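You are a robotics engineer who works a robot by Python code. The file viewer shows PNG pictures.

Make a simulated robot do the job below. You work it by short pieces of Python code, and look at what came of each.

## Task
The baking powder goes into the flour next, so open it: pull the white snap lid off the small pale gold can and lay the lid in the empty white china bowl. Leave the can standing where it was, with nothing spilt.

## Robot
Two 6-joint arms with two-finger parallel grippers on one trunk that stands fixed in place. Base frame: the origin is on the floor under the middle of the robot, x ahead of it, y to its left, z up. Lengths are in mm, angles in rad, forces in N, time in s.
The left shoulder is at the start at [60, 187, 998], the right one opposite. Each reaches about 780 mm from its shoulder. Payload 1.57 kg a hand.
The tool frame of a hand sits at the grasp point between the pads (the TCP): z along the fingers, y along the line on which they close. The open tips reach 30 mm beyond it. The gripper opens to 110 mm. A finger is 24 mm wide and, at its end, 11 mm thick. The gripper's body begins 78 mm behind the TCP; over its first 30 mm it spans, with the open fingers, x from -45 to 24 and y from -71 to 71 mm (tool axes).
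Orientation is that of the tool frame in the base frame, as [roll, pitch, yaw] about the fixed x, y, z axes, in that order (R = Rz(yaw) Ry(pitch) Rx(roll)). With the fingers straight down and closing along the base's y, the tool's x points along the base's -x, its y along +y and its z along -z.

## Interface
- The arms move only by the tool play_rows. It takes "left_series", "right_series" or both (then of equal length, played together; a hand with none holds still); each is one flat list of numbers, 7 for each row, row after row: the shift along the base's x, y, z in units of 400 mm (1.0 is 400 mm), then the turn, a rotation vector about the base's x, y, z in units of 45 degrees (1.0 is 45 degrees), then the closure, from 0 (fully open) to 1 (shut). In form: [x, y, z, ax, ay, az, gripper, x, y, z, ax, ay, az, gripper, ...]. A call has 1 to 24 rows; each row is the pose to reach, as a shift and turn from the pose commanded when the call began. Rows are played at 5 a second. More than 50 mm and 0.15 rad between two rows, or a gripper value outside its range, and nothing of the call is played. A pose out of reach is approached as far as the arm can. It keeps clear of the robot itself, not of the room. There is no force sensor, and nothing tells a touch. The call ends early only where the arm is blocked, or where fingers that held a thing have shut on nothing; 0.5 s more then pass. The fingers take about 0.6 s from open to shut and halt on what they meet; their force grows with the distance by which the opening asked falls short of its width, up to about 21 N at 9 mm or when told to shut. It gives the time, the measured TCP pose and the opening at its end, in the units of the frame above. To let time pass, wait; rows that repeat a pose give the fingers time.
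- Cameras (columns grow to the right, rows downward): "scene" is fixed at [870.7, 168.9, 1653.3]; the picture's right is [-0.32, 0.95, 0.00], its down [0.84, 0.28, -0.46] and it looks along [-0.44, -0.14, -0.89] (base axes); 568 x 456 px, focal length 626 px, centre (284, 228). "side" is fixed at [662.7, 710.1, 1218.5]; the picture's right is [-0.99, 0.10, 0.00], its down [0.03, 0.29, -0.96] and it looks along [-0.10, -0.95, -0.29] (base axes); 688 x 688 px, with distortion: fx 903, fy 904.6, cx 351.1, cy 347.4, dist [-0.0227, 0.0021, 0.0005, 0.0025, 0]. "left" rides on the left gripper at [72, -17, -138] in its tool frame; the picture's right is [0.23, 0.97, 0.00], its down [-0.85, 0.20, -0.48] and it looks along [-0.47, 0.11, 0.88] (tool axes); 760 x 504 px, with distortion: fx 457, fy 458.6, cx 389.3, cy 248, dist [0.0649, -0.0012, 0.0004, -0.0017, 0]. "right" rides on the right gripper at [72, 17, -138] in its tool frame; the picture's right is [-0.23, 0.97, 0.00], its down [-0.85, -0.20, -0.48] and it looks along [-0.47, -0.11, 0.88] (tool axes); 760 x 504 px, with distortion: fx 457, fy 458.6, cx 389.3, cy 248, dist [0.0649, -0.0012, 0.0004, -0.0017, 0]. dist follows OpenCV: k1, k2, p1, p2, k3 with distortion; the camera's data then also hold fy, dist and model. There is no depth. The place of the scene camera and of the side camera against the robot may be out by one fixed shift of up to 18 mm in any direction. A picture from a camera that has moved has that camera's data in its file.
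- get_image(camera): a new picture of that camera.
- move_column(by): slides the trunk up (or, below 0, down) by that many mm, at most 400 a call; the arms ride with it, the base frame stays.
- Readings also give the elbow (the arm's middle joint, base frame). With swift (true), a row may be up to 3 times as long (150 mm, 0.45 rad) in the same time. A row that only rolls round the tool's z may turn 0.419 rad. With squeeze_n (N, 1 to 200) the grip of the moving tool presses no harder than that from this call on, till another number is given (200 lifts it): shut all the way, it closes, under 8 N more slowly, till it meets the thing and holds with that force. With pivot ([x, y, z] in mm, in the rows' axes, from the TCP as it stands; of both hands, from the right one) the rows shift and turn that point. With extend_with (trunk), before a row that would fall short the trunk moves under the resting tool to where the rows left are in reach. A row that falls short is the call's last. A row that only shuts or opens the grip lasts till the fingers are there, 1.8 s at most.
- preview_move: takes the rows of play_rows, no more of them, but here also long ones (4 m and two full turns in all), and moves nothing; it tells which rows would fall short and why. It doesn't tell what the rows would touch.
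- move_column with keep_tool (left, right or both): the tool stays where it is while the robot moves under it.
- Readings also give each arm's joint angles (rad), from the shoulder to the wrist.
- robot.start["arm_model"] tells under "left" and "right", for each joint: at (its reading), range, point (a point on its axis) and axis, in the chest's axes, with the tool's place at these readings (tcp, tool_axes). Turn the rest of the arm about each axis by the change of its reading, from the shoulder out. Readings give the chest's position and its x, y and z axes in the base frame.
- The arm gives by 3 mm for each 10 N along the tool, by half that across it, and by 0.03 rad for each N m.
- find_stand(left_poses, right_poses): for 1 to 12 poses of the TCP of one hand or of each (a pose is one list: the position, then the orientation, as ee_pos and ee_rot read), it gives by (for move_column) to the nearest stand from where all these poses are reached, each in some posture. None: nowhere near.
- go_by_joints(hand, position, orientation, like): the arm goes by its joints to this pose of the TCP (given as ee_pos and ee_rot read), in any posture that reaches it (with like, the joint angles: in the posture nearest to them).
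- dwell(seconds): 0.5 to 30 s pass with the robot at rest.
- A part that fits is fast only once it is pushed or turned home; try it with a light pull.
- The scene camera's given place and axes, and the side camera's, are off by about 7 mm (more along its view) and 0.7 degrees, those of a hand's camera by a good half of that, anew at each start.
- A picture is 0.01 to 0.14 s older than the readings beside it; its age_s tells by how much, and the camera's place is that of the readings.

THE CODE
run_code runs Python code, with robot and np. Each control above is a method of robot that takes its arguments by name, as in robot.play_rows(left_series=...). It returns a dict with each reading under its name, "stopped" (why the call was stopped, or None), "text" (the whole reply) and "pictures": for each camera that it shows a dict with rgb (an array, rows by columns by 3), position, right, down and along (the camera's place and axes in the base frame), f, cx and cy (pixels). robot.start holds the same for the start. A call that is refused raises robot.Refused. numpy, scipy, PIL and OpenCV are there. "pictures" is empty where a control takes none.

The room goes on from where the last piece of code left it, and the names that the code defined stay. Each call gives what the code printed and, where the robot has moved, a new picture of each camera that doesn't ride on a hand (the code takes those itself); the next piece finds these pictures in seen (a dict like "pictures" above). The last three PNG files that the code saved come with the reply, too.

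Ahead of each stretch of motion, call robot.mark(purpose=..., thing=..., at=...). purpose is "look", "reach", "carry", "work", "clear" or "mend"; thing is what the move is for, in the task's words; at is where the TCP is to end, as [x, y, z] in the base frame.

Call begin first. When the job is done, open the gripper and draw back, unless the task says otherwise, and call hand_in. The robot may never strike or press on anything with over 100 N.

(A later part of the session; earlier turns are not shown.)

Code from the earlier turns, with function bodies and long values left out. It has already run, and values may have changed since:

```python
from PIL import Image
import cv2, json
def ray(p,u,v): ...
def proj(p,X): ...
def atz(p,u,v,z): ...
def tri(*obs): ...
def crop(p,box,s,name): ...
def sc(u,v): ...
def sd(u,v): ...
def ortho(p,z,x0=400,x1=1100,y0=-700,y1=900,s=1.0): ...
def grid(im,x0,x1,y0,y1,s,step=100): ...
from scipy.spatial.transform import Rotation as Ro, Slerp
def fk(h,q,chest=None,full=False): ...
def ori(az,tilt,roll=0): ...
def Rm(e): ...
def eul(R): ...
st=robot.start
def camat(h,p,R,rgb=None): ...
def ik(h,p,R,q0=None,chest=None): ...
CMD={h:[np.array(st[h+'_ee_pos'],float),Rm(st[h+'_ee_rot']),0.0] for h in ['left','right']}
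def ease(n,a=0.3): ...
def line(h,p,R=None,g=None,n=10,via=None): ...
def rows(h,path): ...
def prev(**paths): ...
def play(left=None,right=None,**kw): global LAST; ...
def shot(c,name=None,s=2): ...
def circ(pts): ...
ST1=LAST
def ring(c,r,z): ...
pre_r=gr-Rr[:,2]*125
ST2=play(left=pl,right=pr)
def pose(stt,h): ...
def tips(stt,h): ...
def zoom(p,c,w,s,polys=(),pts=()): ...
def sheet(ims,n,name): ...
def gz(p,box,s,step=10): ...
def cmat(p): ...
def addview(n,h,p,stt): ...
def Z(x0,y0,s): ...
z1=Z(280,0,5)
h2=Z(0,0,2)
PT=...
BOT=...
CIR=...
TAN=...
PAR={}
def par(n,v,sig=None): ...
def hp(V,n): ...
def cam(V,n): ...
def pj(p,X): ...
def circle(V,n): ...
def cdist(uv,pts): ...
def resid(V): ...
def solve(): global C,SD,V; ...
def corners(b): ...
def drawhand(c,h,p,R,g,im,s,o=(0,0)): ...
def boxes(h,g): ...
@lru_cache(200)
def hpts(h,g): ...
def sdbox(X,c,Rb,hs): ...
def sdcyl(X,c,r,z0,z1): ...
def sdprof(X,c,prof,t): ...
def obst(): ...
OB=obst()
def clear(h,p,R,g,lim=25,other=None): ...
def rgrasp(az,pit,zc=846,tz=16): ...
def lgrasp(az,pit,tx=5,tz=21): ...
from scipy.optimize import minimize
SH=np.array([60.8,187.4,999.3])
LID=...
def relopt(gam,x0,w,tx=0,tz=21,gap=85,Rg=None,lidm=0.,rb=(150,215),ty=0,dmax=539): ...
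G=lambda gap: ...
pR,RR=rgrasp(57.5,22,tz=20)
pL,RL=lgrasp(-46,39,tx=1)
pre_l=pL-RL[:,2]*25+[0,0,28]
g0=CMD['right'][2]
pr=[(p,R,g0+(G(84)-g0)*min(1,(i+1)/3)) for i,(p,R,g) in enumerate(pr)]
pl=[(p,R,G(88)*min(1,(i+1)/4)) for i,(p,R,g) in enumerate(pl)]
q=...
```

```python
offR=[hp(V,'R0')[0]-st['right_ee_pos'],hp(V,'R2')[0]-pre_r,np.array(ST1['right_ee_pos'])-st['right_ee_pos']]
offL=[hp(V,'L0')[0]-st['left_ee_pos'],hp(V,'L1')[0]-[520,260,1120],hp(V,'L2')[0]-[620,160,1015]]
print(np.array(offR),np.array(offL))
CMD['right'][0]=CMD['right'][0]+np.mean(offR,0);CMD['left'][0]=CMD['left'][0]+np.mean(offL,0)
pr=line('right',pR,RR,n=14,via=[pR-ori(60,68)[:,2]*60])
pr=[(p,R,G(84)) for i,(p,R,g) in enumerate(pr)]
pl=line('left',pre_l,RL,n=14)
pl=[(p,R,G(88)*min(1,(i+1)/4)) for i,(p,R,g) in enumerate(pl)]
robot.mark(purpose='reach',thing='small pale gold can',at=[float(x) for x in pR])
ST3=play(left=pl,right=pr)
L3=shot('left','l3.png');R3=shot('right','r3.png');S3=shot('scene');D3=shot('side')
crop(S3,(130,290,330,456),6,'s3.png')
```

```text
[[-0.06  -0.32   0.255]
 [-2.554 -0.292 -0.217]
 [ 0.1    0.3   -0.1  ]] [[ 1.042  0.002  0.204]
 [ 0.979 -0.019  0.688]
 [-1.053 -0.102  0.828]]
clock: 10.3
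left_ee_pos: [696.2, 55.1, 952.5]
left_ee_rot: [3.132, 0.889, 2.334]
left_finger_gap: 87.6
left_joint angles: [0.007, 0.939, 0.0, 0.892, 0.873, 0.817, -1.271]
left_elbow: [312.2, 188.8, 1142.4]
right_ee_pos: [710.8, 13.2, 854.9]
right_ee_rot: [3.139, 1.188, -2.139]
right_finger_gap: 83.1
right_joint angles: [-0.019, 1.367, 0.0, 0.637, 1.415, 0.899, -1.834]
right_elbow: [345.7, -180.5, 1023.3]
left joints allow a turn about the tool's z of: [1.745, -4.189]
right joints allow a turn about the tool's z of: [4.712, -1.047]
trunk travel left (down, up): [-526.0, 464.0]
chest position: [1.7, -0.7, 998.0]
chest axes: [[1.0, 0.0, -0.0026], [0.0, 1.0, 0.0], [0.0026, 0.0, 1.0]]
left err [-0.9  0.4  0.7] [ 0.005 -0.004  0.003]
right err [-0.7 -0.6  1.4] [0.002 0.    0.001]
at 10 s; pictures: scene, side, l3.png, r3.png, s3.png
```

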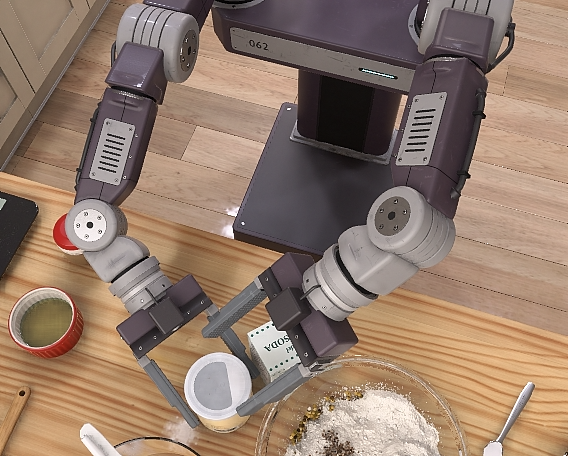

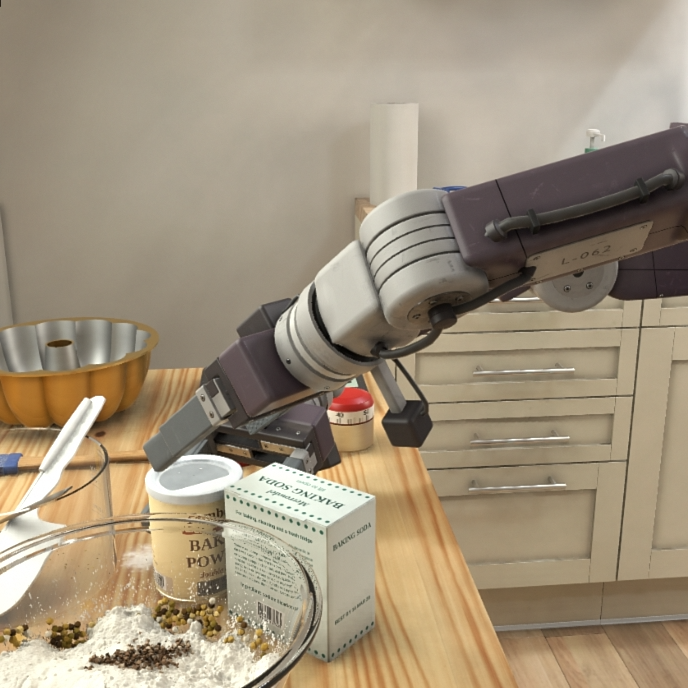

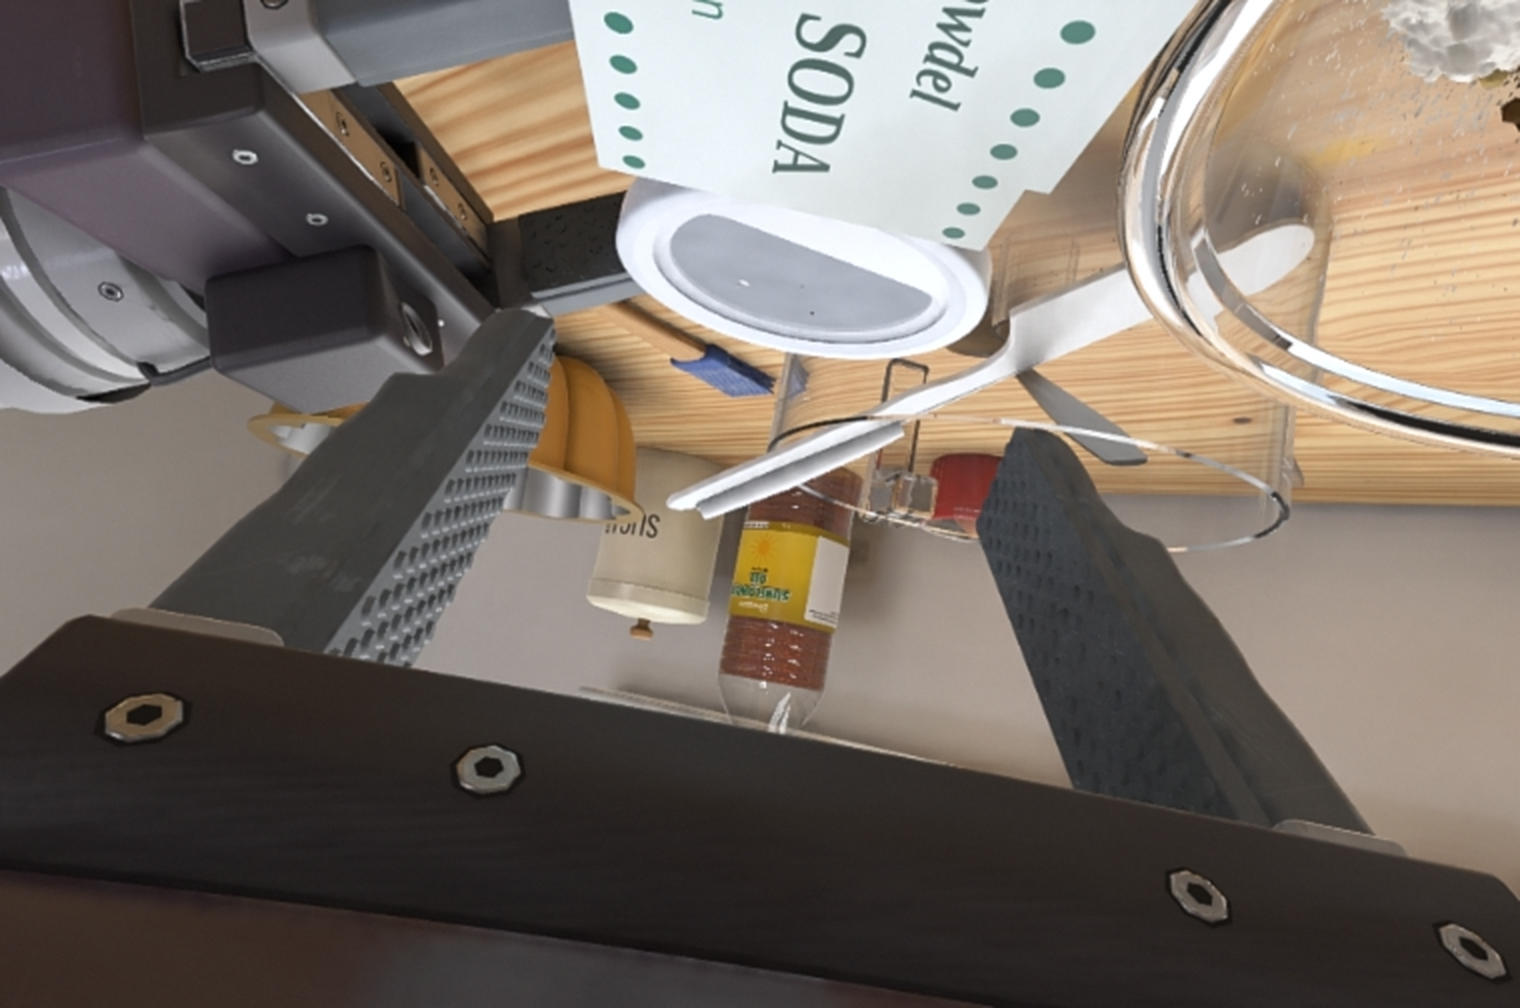

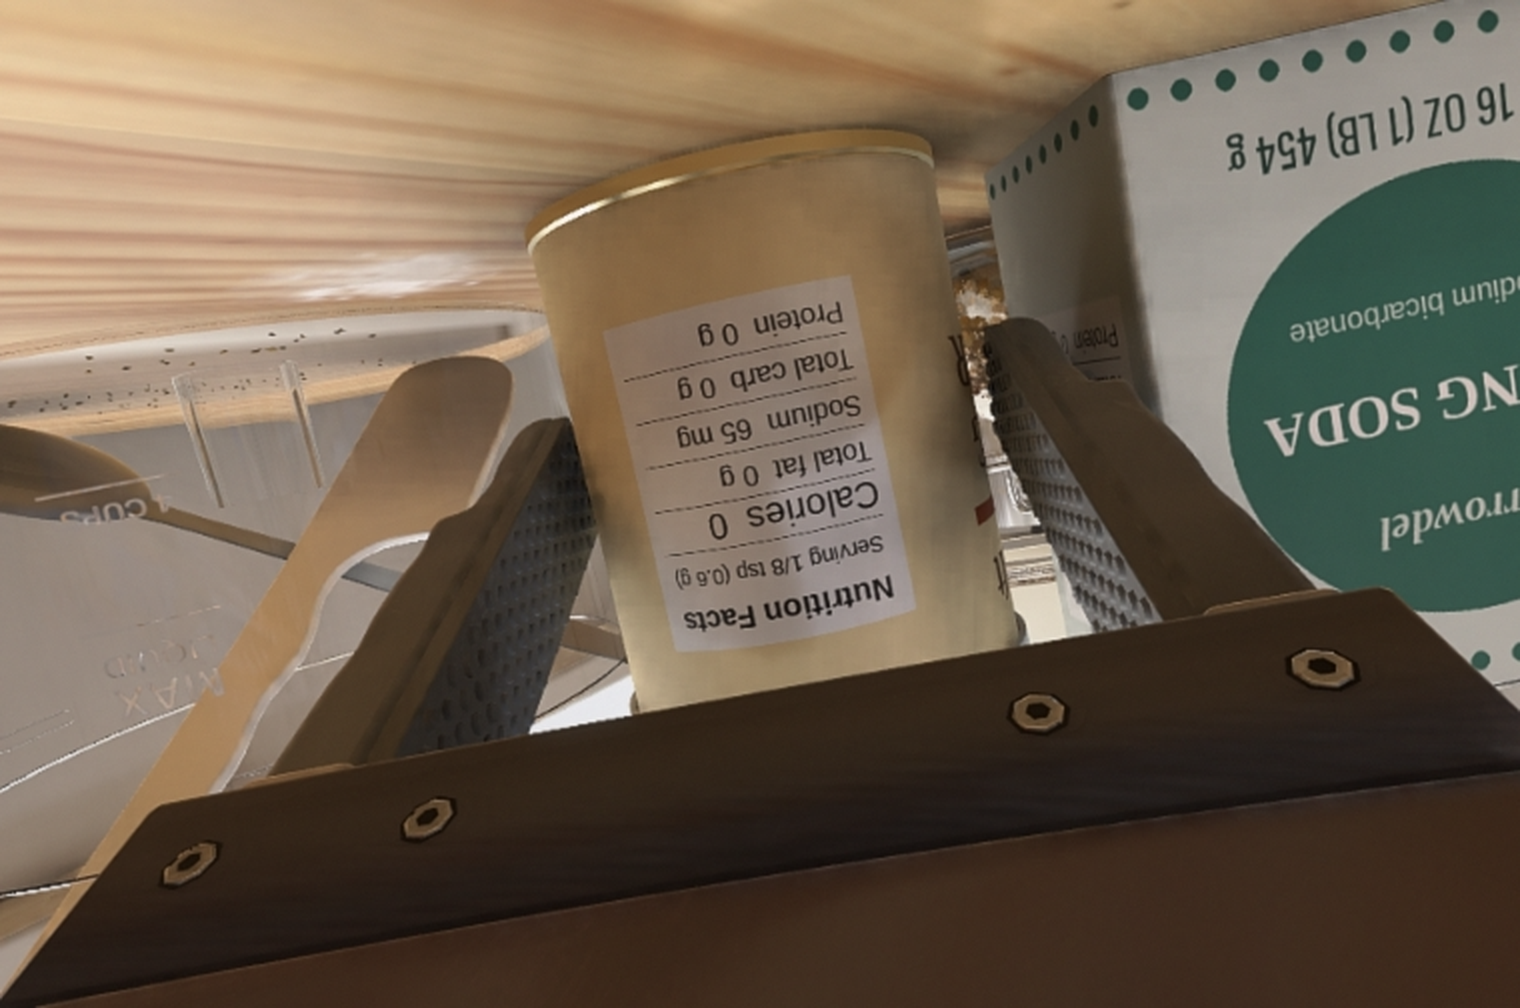

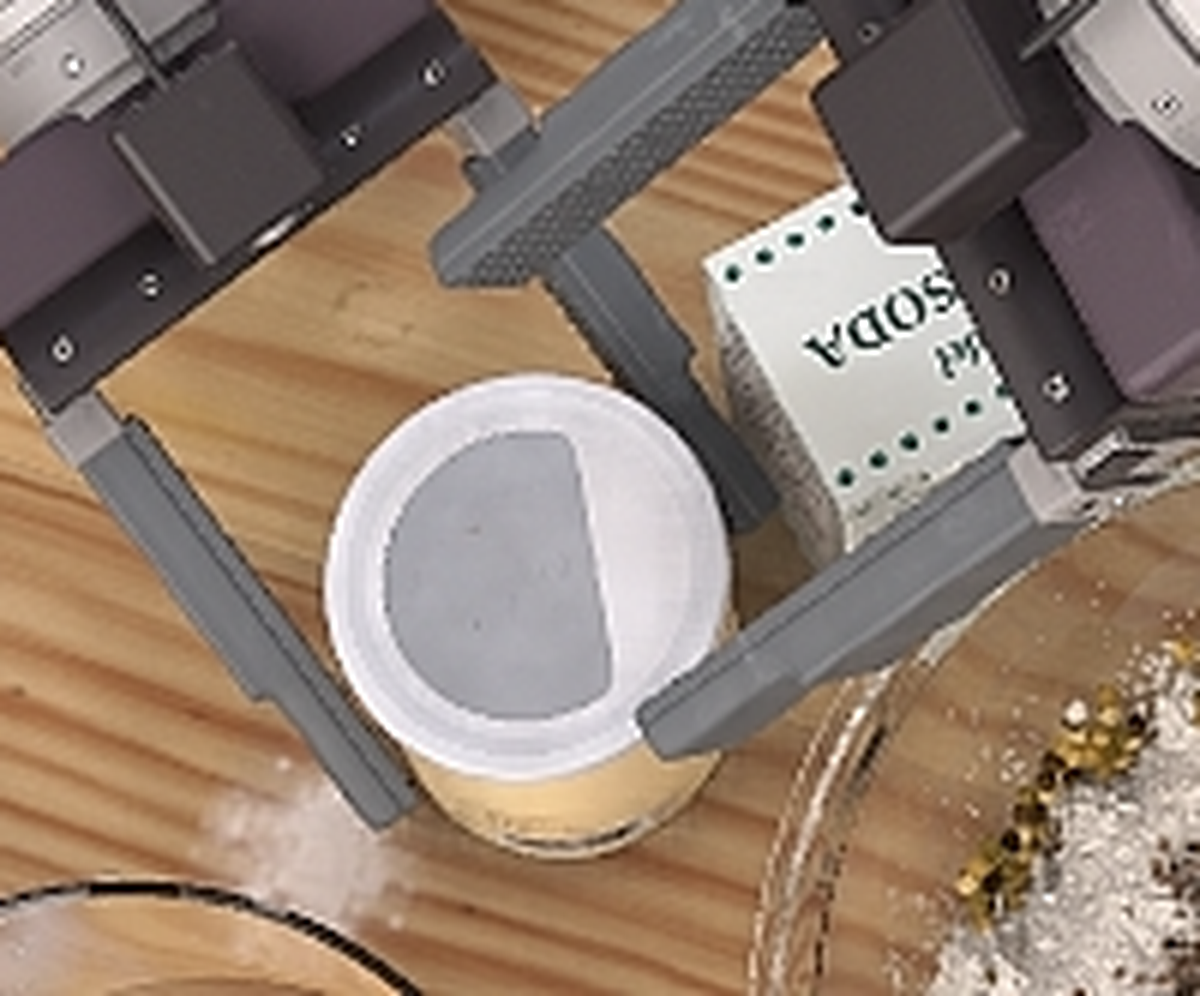

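```python
addview('L3','left',L3,ST3);addview('R3','right',R3,ST3)
for n in('L3','R3'):par('p'+n,np.zeros(6),[.7,.7,.7,1.5,1.5,1.5])
PT.pop('jsp');PAR.pop('jsp')
PT['A'].append(('L3',h2(600,167)));PT['Dd'].append(('L3',h2(981,251)));PT['d1'].append(('L3',h2(954,233)));PT['d6'].append(('L3',h2(1049,78)));PT['s1'].append(('L3',h2(743,283)));PT['s2'].append(('L3',h2(812,313)))
BOT+=[('A','R3',h2(1110,74)),('Dd','R3',h2(986,174))]
for n,a,b in[('n1',z1(204,437),h2(603,331)),('n2',z1(573,333),h2(849,276)),('n3',z1(679,865),h2(916,609)),('n4',z1(313,951),h2(675,651))]:
    PT[n]=[('R2',a),('R3',b)];par(n,[700,0,850])
CIR+=[('lidtop','L3',[h2(*x) for x in[(616,240),(640,288),(700,326),(780,351),(860,359),(930,351),(975,327)]],1),('base','R3',[h2(*x) for x in[(570,198),(680,157),(800,132),(890,128)]],1),
('glass','L3',[h2(*x) for x in[(1165,50),(1118,200),(1140,295),(1230,378),(1370,430),(1510,455)]],3)]
TAN+=[('can','R3',h2(541,300)),('can','R3',h2(630,670)),('can','R3',h2(938,200)),('can','R3',h2(1012,600))]
solve()
for n in['left','right','zt','can','white','glass','A','Dd','pL3','pR3']:print(n,V[n].round(1),SD[n].round(1))
OB=obst();K=V['can']
p,R,g=hp(V,'R3');print('can in right tool',R.T@(np.r_[K[:2],847]-p),p-CMD['right'][0])
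p,R,g=hp(V,'L3');print('left off',p-CMD['left'][0],Ro.from_matrix(R@CMD['left'][1].T).as_rotvec())
pL,RL=lgrasp(-46,39,tx=1);print(pL,clear('left',pL,RL,87.6,other=('right',pR,RR,74)))
im=gz(L3,(280,0,760,260),3)
for n in('lidtop','lidbot','glass'):cv2.polylines(im,[((pj(C['L3'],circle(V,n))-(280,0))*3).astype(np.int32)],False,(255,0,0),1)
Image.fromarray(im).save('f1.png')
im=gz(S3,(130,290,330,456),6)
for n in('lidtop','glass'):cv2.polylines(im,[((pj(C['S'],circle(V,n))-(130,290))*6).astype(np.int32)],False,(255,0,0),1)
drawhand(C['S'],'left',*hp(V,'L3'),im,6,(130,290))
Image.fromarray(im).save('f2.png')
```

```text
cost 59.871443917501196 385 143
('glass', 'D') [-2.1 -0.7 -0.2 -0.5  0.5  0.8 -0.9 -2.4 -1.6]
('glass', 'L1') [ 3.5  0.2 -2.1 -2.2 -0.3  0.9  0.5  0.  -0.8]
('prior', 'left') [-0.6  0.1  2.2  0.9  0.6 -1.1]
left [-1.7  0.2  6.6  5.6  3.4 -6.4] [0.4 0.4 0.7 1.8 2.  1.7]
right [ 2.7 -0.7 -3.  -1.2  0.2 -4.7] [0.5 0.5 0.7 2.4 2.3 1.7]
zt [801.1] [0.6]
can [721.8  29.1  37.9  39.7 898.1 890.4] [0.5 0.5 0.2 0.2 0.5 0.5]
white [881.3 421.   83.6 868.9] [3.3 2.5 0.7 2.1]
glass [752.  214.  121.6 895.8] [1.2 0.6 0.7 0.9]
A [655.5  43.9 912.3] [0.5 0.6 0.5]
Dd [695.   86.1 912.2] [0.5 0.5 0.5]
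pL3 [-0.3  0.2  0.1 -0.2 -0.1  0.3] [0.5 0.5 0.4 1.4 1.4 1.4]
pR3 [ 0.1  0.2 -0.4  0.2  0.  -0.1] [0.5 0.5 0.5 1.4 1.4 1.5]
can in right tool [ 0.554 -0.534 20.522] [-0.236 -0.304  1.648]
left off [-1.218  0.716  0.333] [ 0.003 -0.002  0.003]
[710.911  40.361 908.237] {'box': (11.7, 'fing-1'), 'can': (6.1, 'tip-1'), 'lid': (4.3, 'tip-1'), 'glass': (3.3, 'fing+1'), 'hand': (15.4, 'tip-1', 'fing+1')}
code22:19: RuntimeWarning: invalid value encountered in cast
  for n in('lidtop','lidbot','glass'):cv2.polylines(im,[((pj(C['L3'],circle(V,n))-(280,0))*3).astype(np.int32)],False,(255,0,0),1)
at 10 s; pictures: f1.png, f2.png
```

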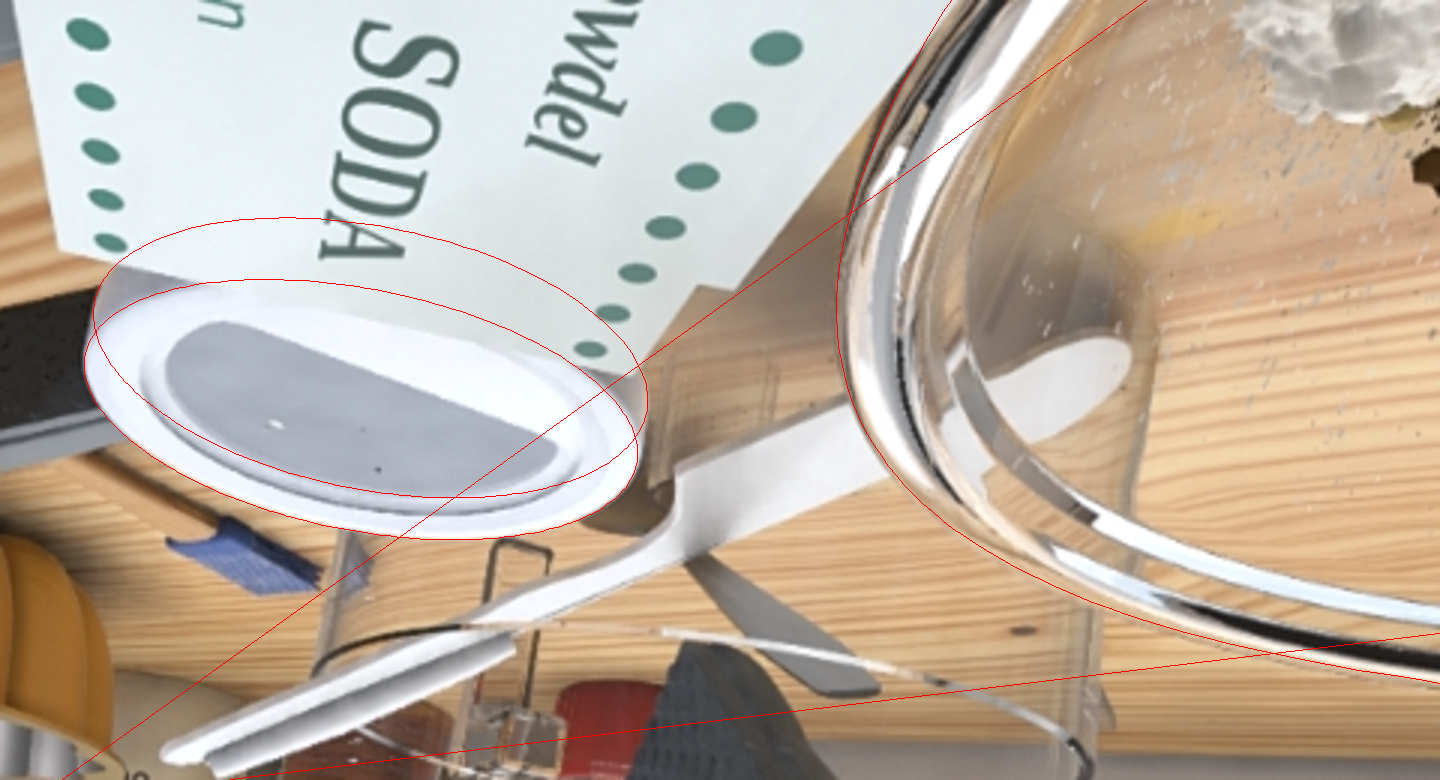

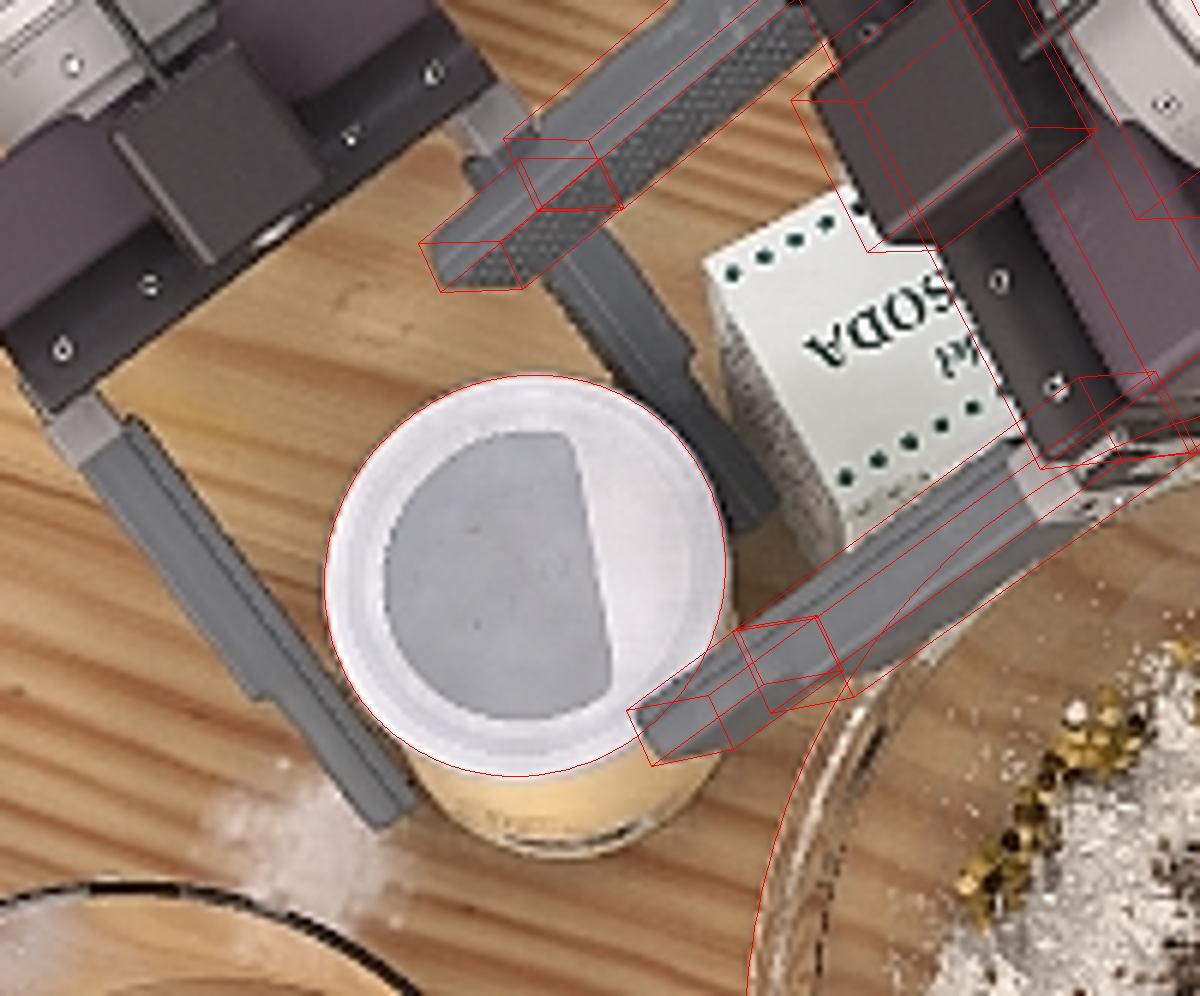

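```python
CMD['left'][0]=CMD['left'][0]+np.array([-1.0,0.6,0.3])
pl=line('left',pL,RL,n=8,via=[pL+[0,0,20]])
p0,Ra,g0=CMD['right']
pr=[(p0,Ra,g) for g in [G(76),G(70),G(64)]+[1.0]*5]
for b in pl:print(clear('left',b[0],b[1],87.6,10))
prev(left=pl,right=pr)
robot.mark(purpose='reach',thing='white snap lid',at=[float(x) for x in pL])
ST4=play(left=pl,right=pr)
L4=shot('left');R4=shot('right');S4=shot('scene');D4=shot('side')
def newview(n,h,p,stt):
    addview(n,h,p,stt);V['p'+n]=np.zeros(6);par('p'+n,np.zeros(6),[.7,.7,.7,1.5,1.5,1.5]);C[n]=cam(V,n)
newview('L4','left',L4,ST4)
im=gz(L4,(180,60,620,360),3)
for n in('lidtop','lidbot'):cv2.polylines(im,[((pj(C['L4'],circle(V,n))-(180,60))*3).astype(np.int32)],False,(255,0,0),1)
Image.fromarray(im).save('g1.png')
crop(S4,(130,290,330,456),6,'g2.png');crop(D4,(110,400,330,620),5,'g3.png')
p,R,g=hp(V,'L4');print('lid in tool',R.T@(np.r_[K[:2],894.2]-p))
```

```text
{}
{}
{}
{'lid': (5.4, 'tip+1')}
{'can': (6.8, 'tip+1'), 'lid': (4.3, 'tip+1')}
{'can': (6.0, 'tip+1'), 'lid': (4.3, 'tip+1'), 'glass': (7.3, 'fing+1')}
{'can': (6.1, 'tip+1'), 'lid': (4.3, 'tip+1'), 'glass': (4.4, 'fing+1')}
{'can': (6.1, 'tip-1'), 'lid': (4.3, 'tip-1'), 'glass': (3.3, 'fing+1')}
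every row is in reach
clock: 12.7
left_ee_pos: [712.9, 40.1, 907.3]
left_ee_rot: [3.132, 0.889, 2.335]
left_finger_gap: 87.6
left_joint angles: [-0.024, 1.079, 0.0, 0.782, 0.887, 0.775, -1.276]
left_elbow: [328.1, 180.7, 1105.1]
right_ee_pos: [710.7, 13.4, 855.7]
right_ee_rot: [3.129, 1.189, -2.151]
right_finger_gap: 74.9
right_joint angles: [-0.021, 1.356, 0.0, 0.665, 1.429, 0.895, -1.852]
right_elbow: [345.8, -181.3, 1026.3]
left joints allow a turn about the tool's z of: [1.745, -4.189]
right joints allow a turn about the tool's z of: [4.712, -1.047]
trunk travel left (down, up): [-526.0, 464.0]
chest position: [1.8, -0.7, 998.0]
chest axes: [[1.0, 0.0, -0.0027], [0.0, 1.0, 0.0], [0.0027, 0.0, 1.0]]
left err [ 2.  -0.3 -0.9] [ 0.005 -0.004  0.004]
right err [-0.8 -0.4  2.2] [ 0.004  0.003 -0.001]
lid in tool [ 2.374 -0.137 19.611]
at 13 s; pictures: scene, side, g1.png, g2.png, g3.png
```

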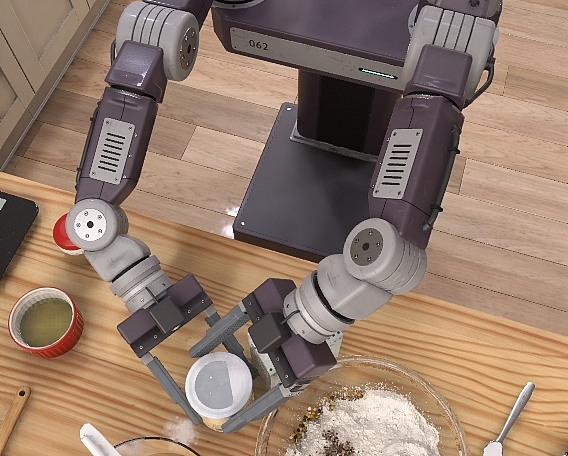

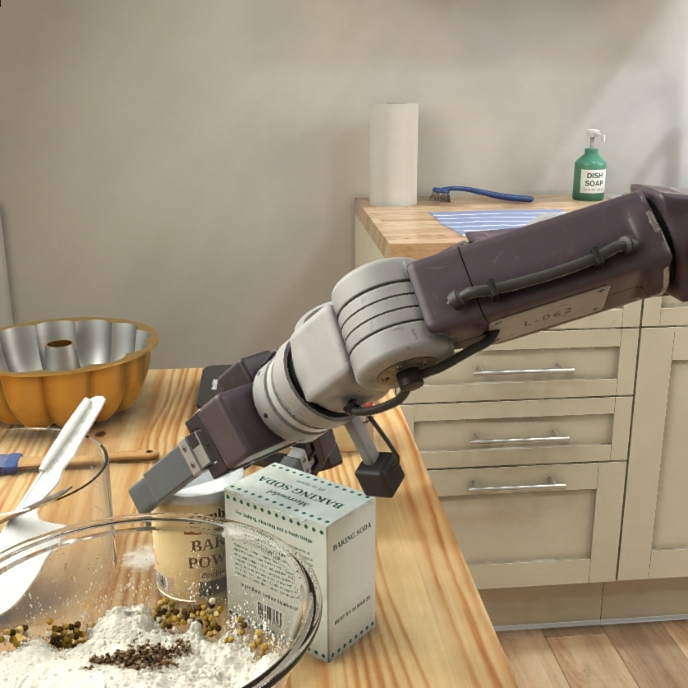

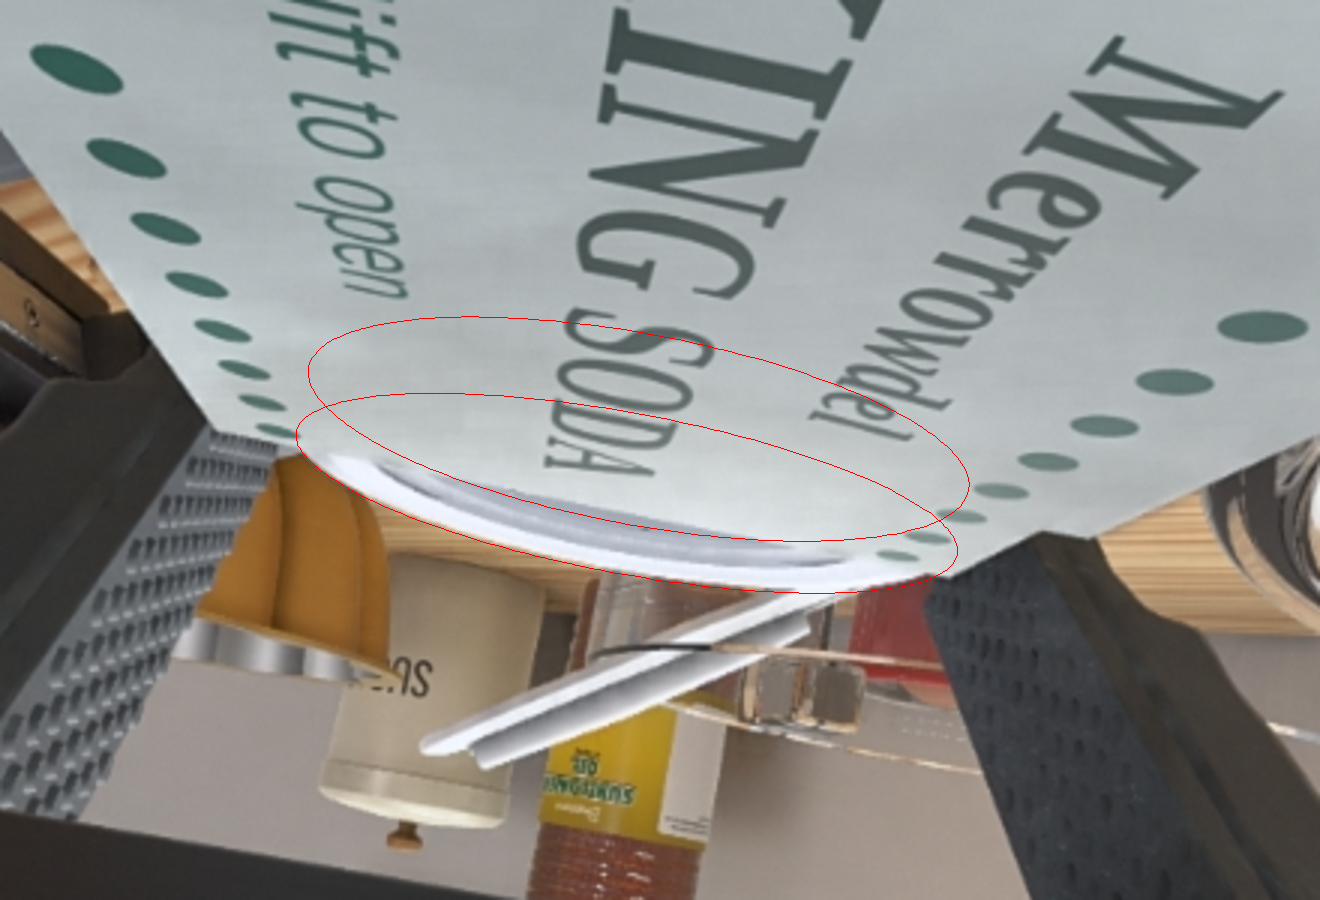

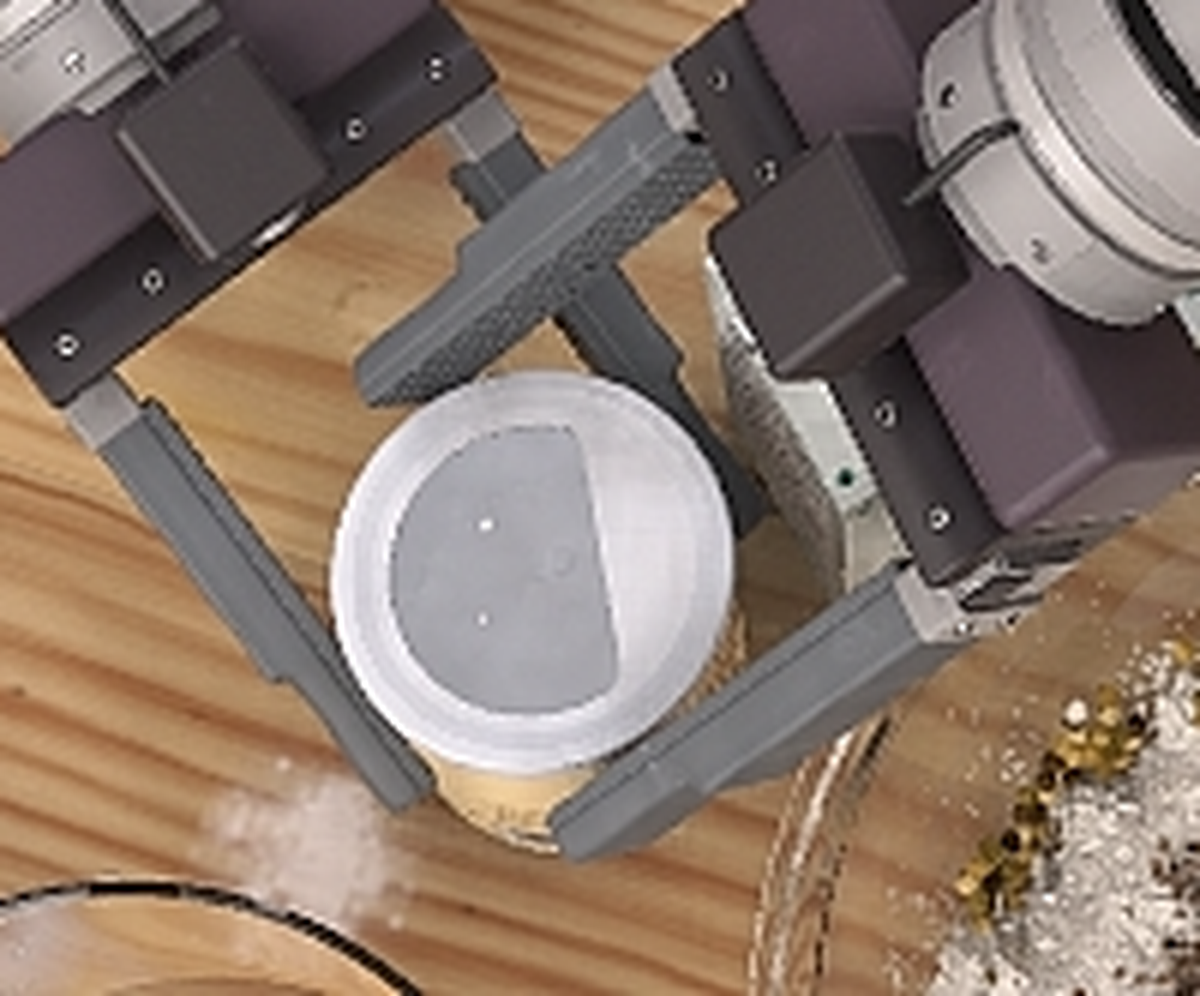

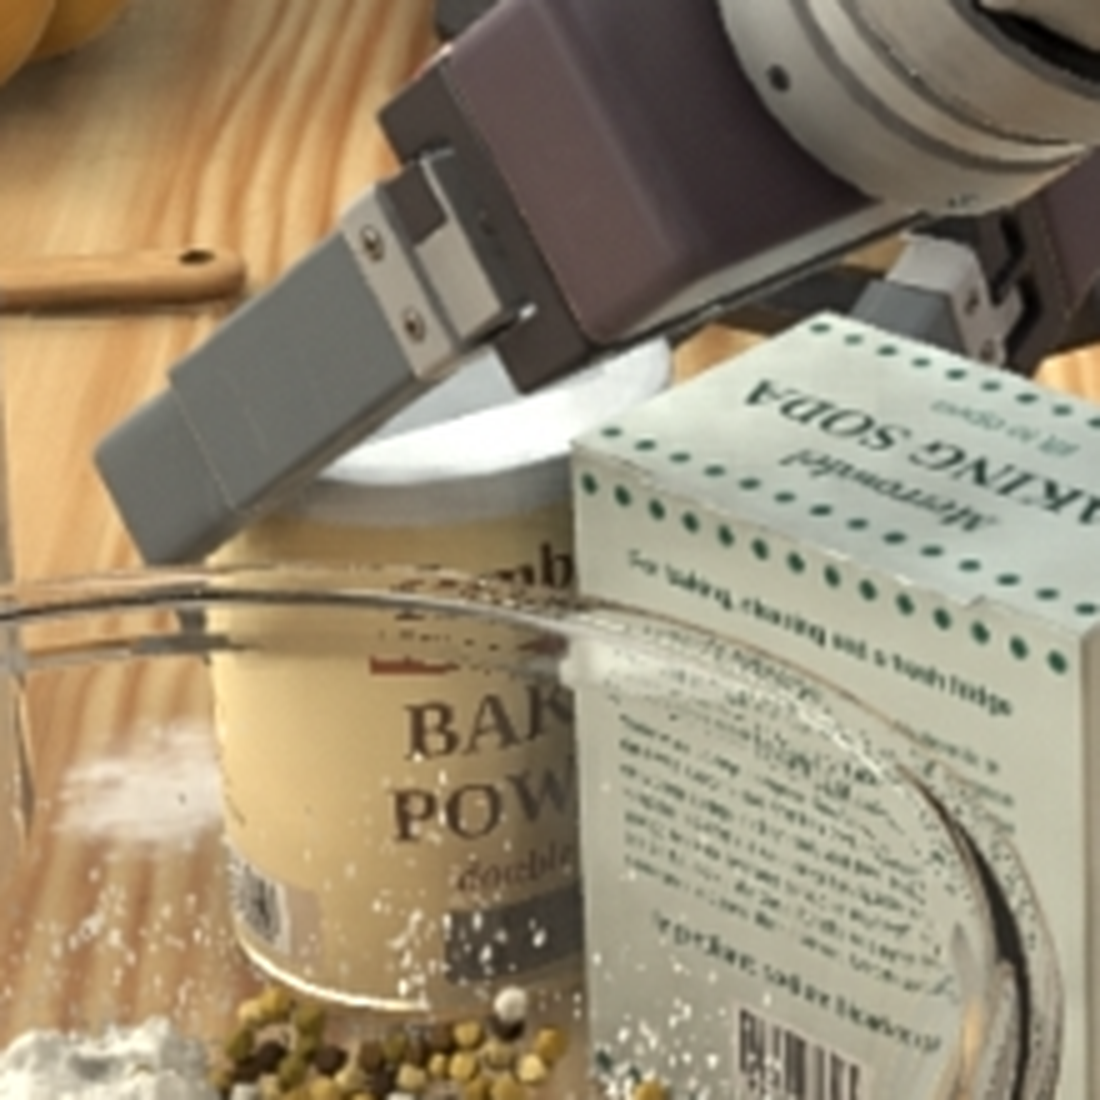

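```python
pg=pL+RL@np.array([2.0,0,-2.2])
dz=[0,0,0,0,1.5,3.5,6,8.5,11,14,18,23,28,32]
gl_=[G(83),G(77),G(68)]+[1.]*11
pl=[(pg+[0,0,z],RL,g) for z,g in zip(dz,gl_)]
p0,Ra,g0=CMD['right']
pr=[(p0-[0,0,min(2.0,0.4*i)],Ra,1.) for i in range(len(dz))]
prev(left=pl,right=pr)
robot.mark(purpose='work',thing='white snap lid',at=[float(x) for x in pl[-1][0]])
ST5=play(left=pl,right=pr)
L5=shot('left','h1.png');R5=shot('right');S5=shot('scene');D5=shot('side')
newview('L5','left',L5,ST5)
crop(S5,(130,290,330,456),6,'h2.png');crop(D5,(110,380,330,620),5,'h3.png')
```

```text
every row is in reach
clock: 16.0
left_ee_pos: [708.3, 42.0, 939.5]
left_ee_rot: [3.137, 0.89, 2.338]
left_finger_gap: 79.6
left_joint angles: [-0.019, 1.033, 0.0, 0.756, 0.834, 0.829, -1.201]
left_elbow: [323.9, 180.3, 1115.2]
right_ee_pos: [711.2, 13.3, 855.6]
right_ee_rot: [3.128, 1.188, -2.147]
right_finger_gap: 74.9
right_joint angles: [-0.019, 1.372, 0.0, 0.634, 1.414, 0.901, -1.831]
right_elbow: [345.8, -184.1, 1022.7]
left joints allow a turn about the tool's z of: [1.745, -4.189]
right joints allow a turn about the tool's z of: [4.712, -1.047]
trunk travel left (down, up): [-526.0, 464.0]
chest position: [2.3, -0.1, 997.1]
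chest axes: [[1.0, 0.0, -0.0019], [0.0, 1.0, -0.0001], [0.0019, 0.0001, 1.0]]
left err [-0.5 -0.5 -0.6] [ 0.002 -0.002  0.003]
right err [-0.3 -0.5  4.1] [0.004 0.004 0.004]
at 16 s; pictures: scene, side, h1.png, h2.png, h3.png
```

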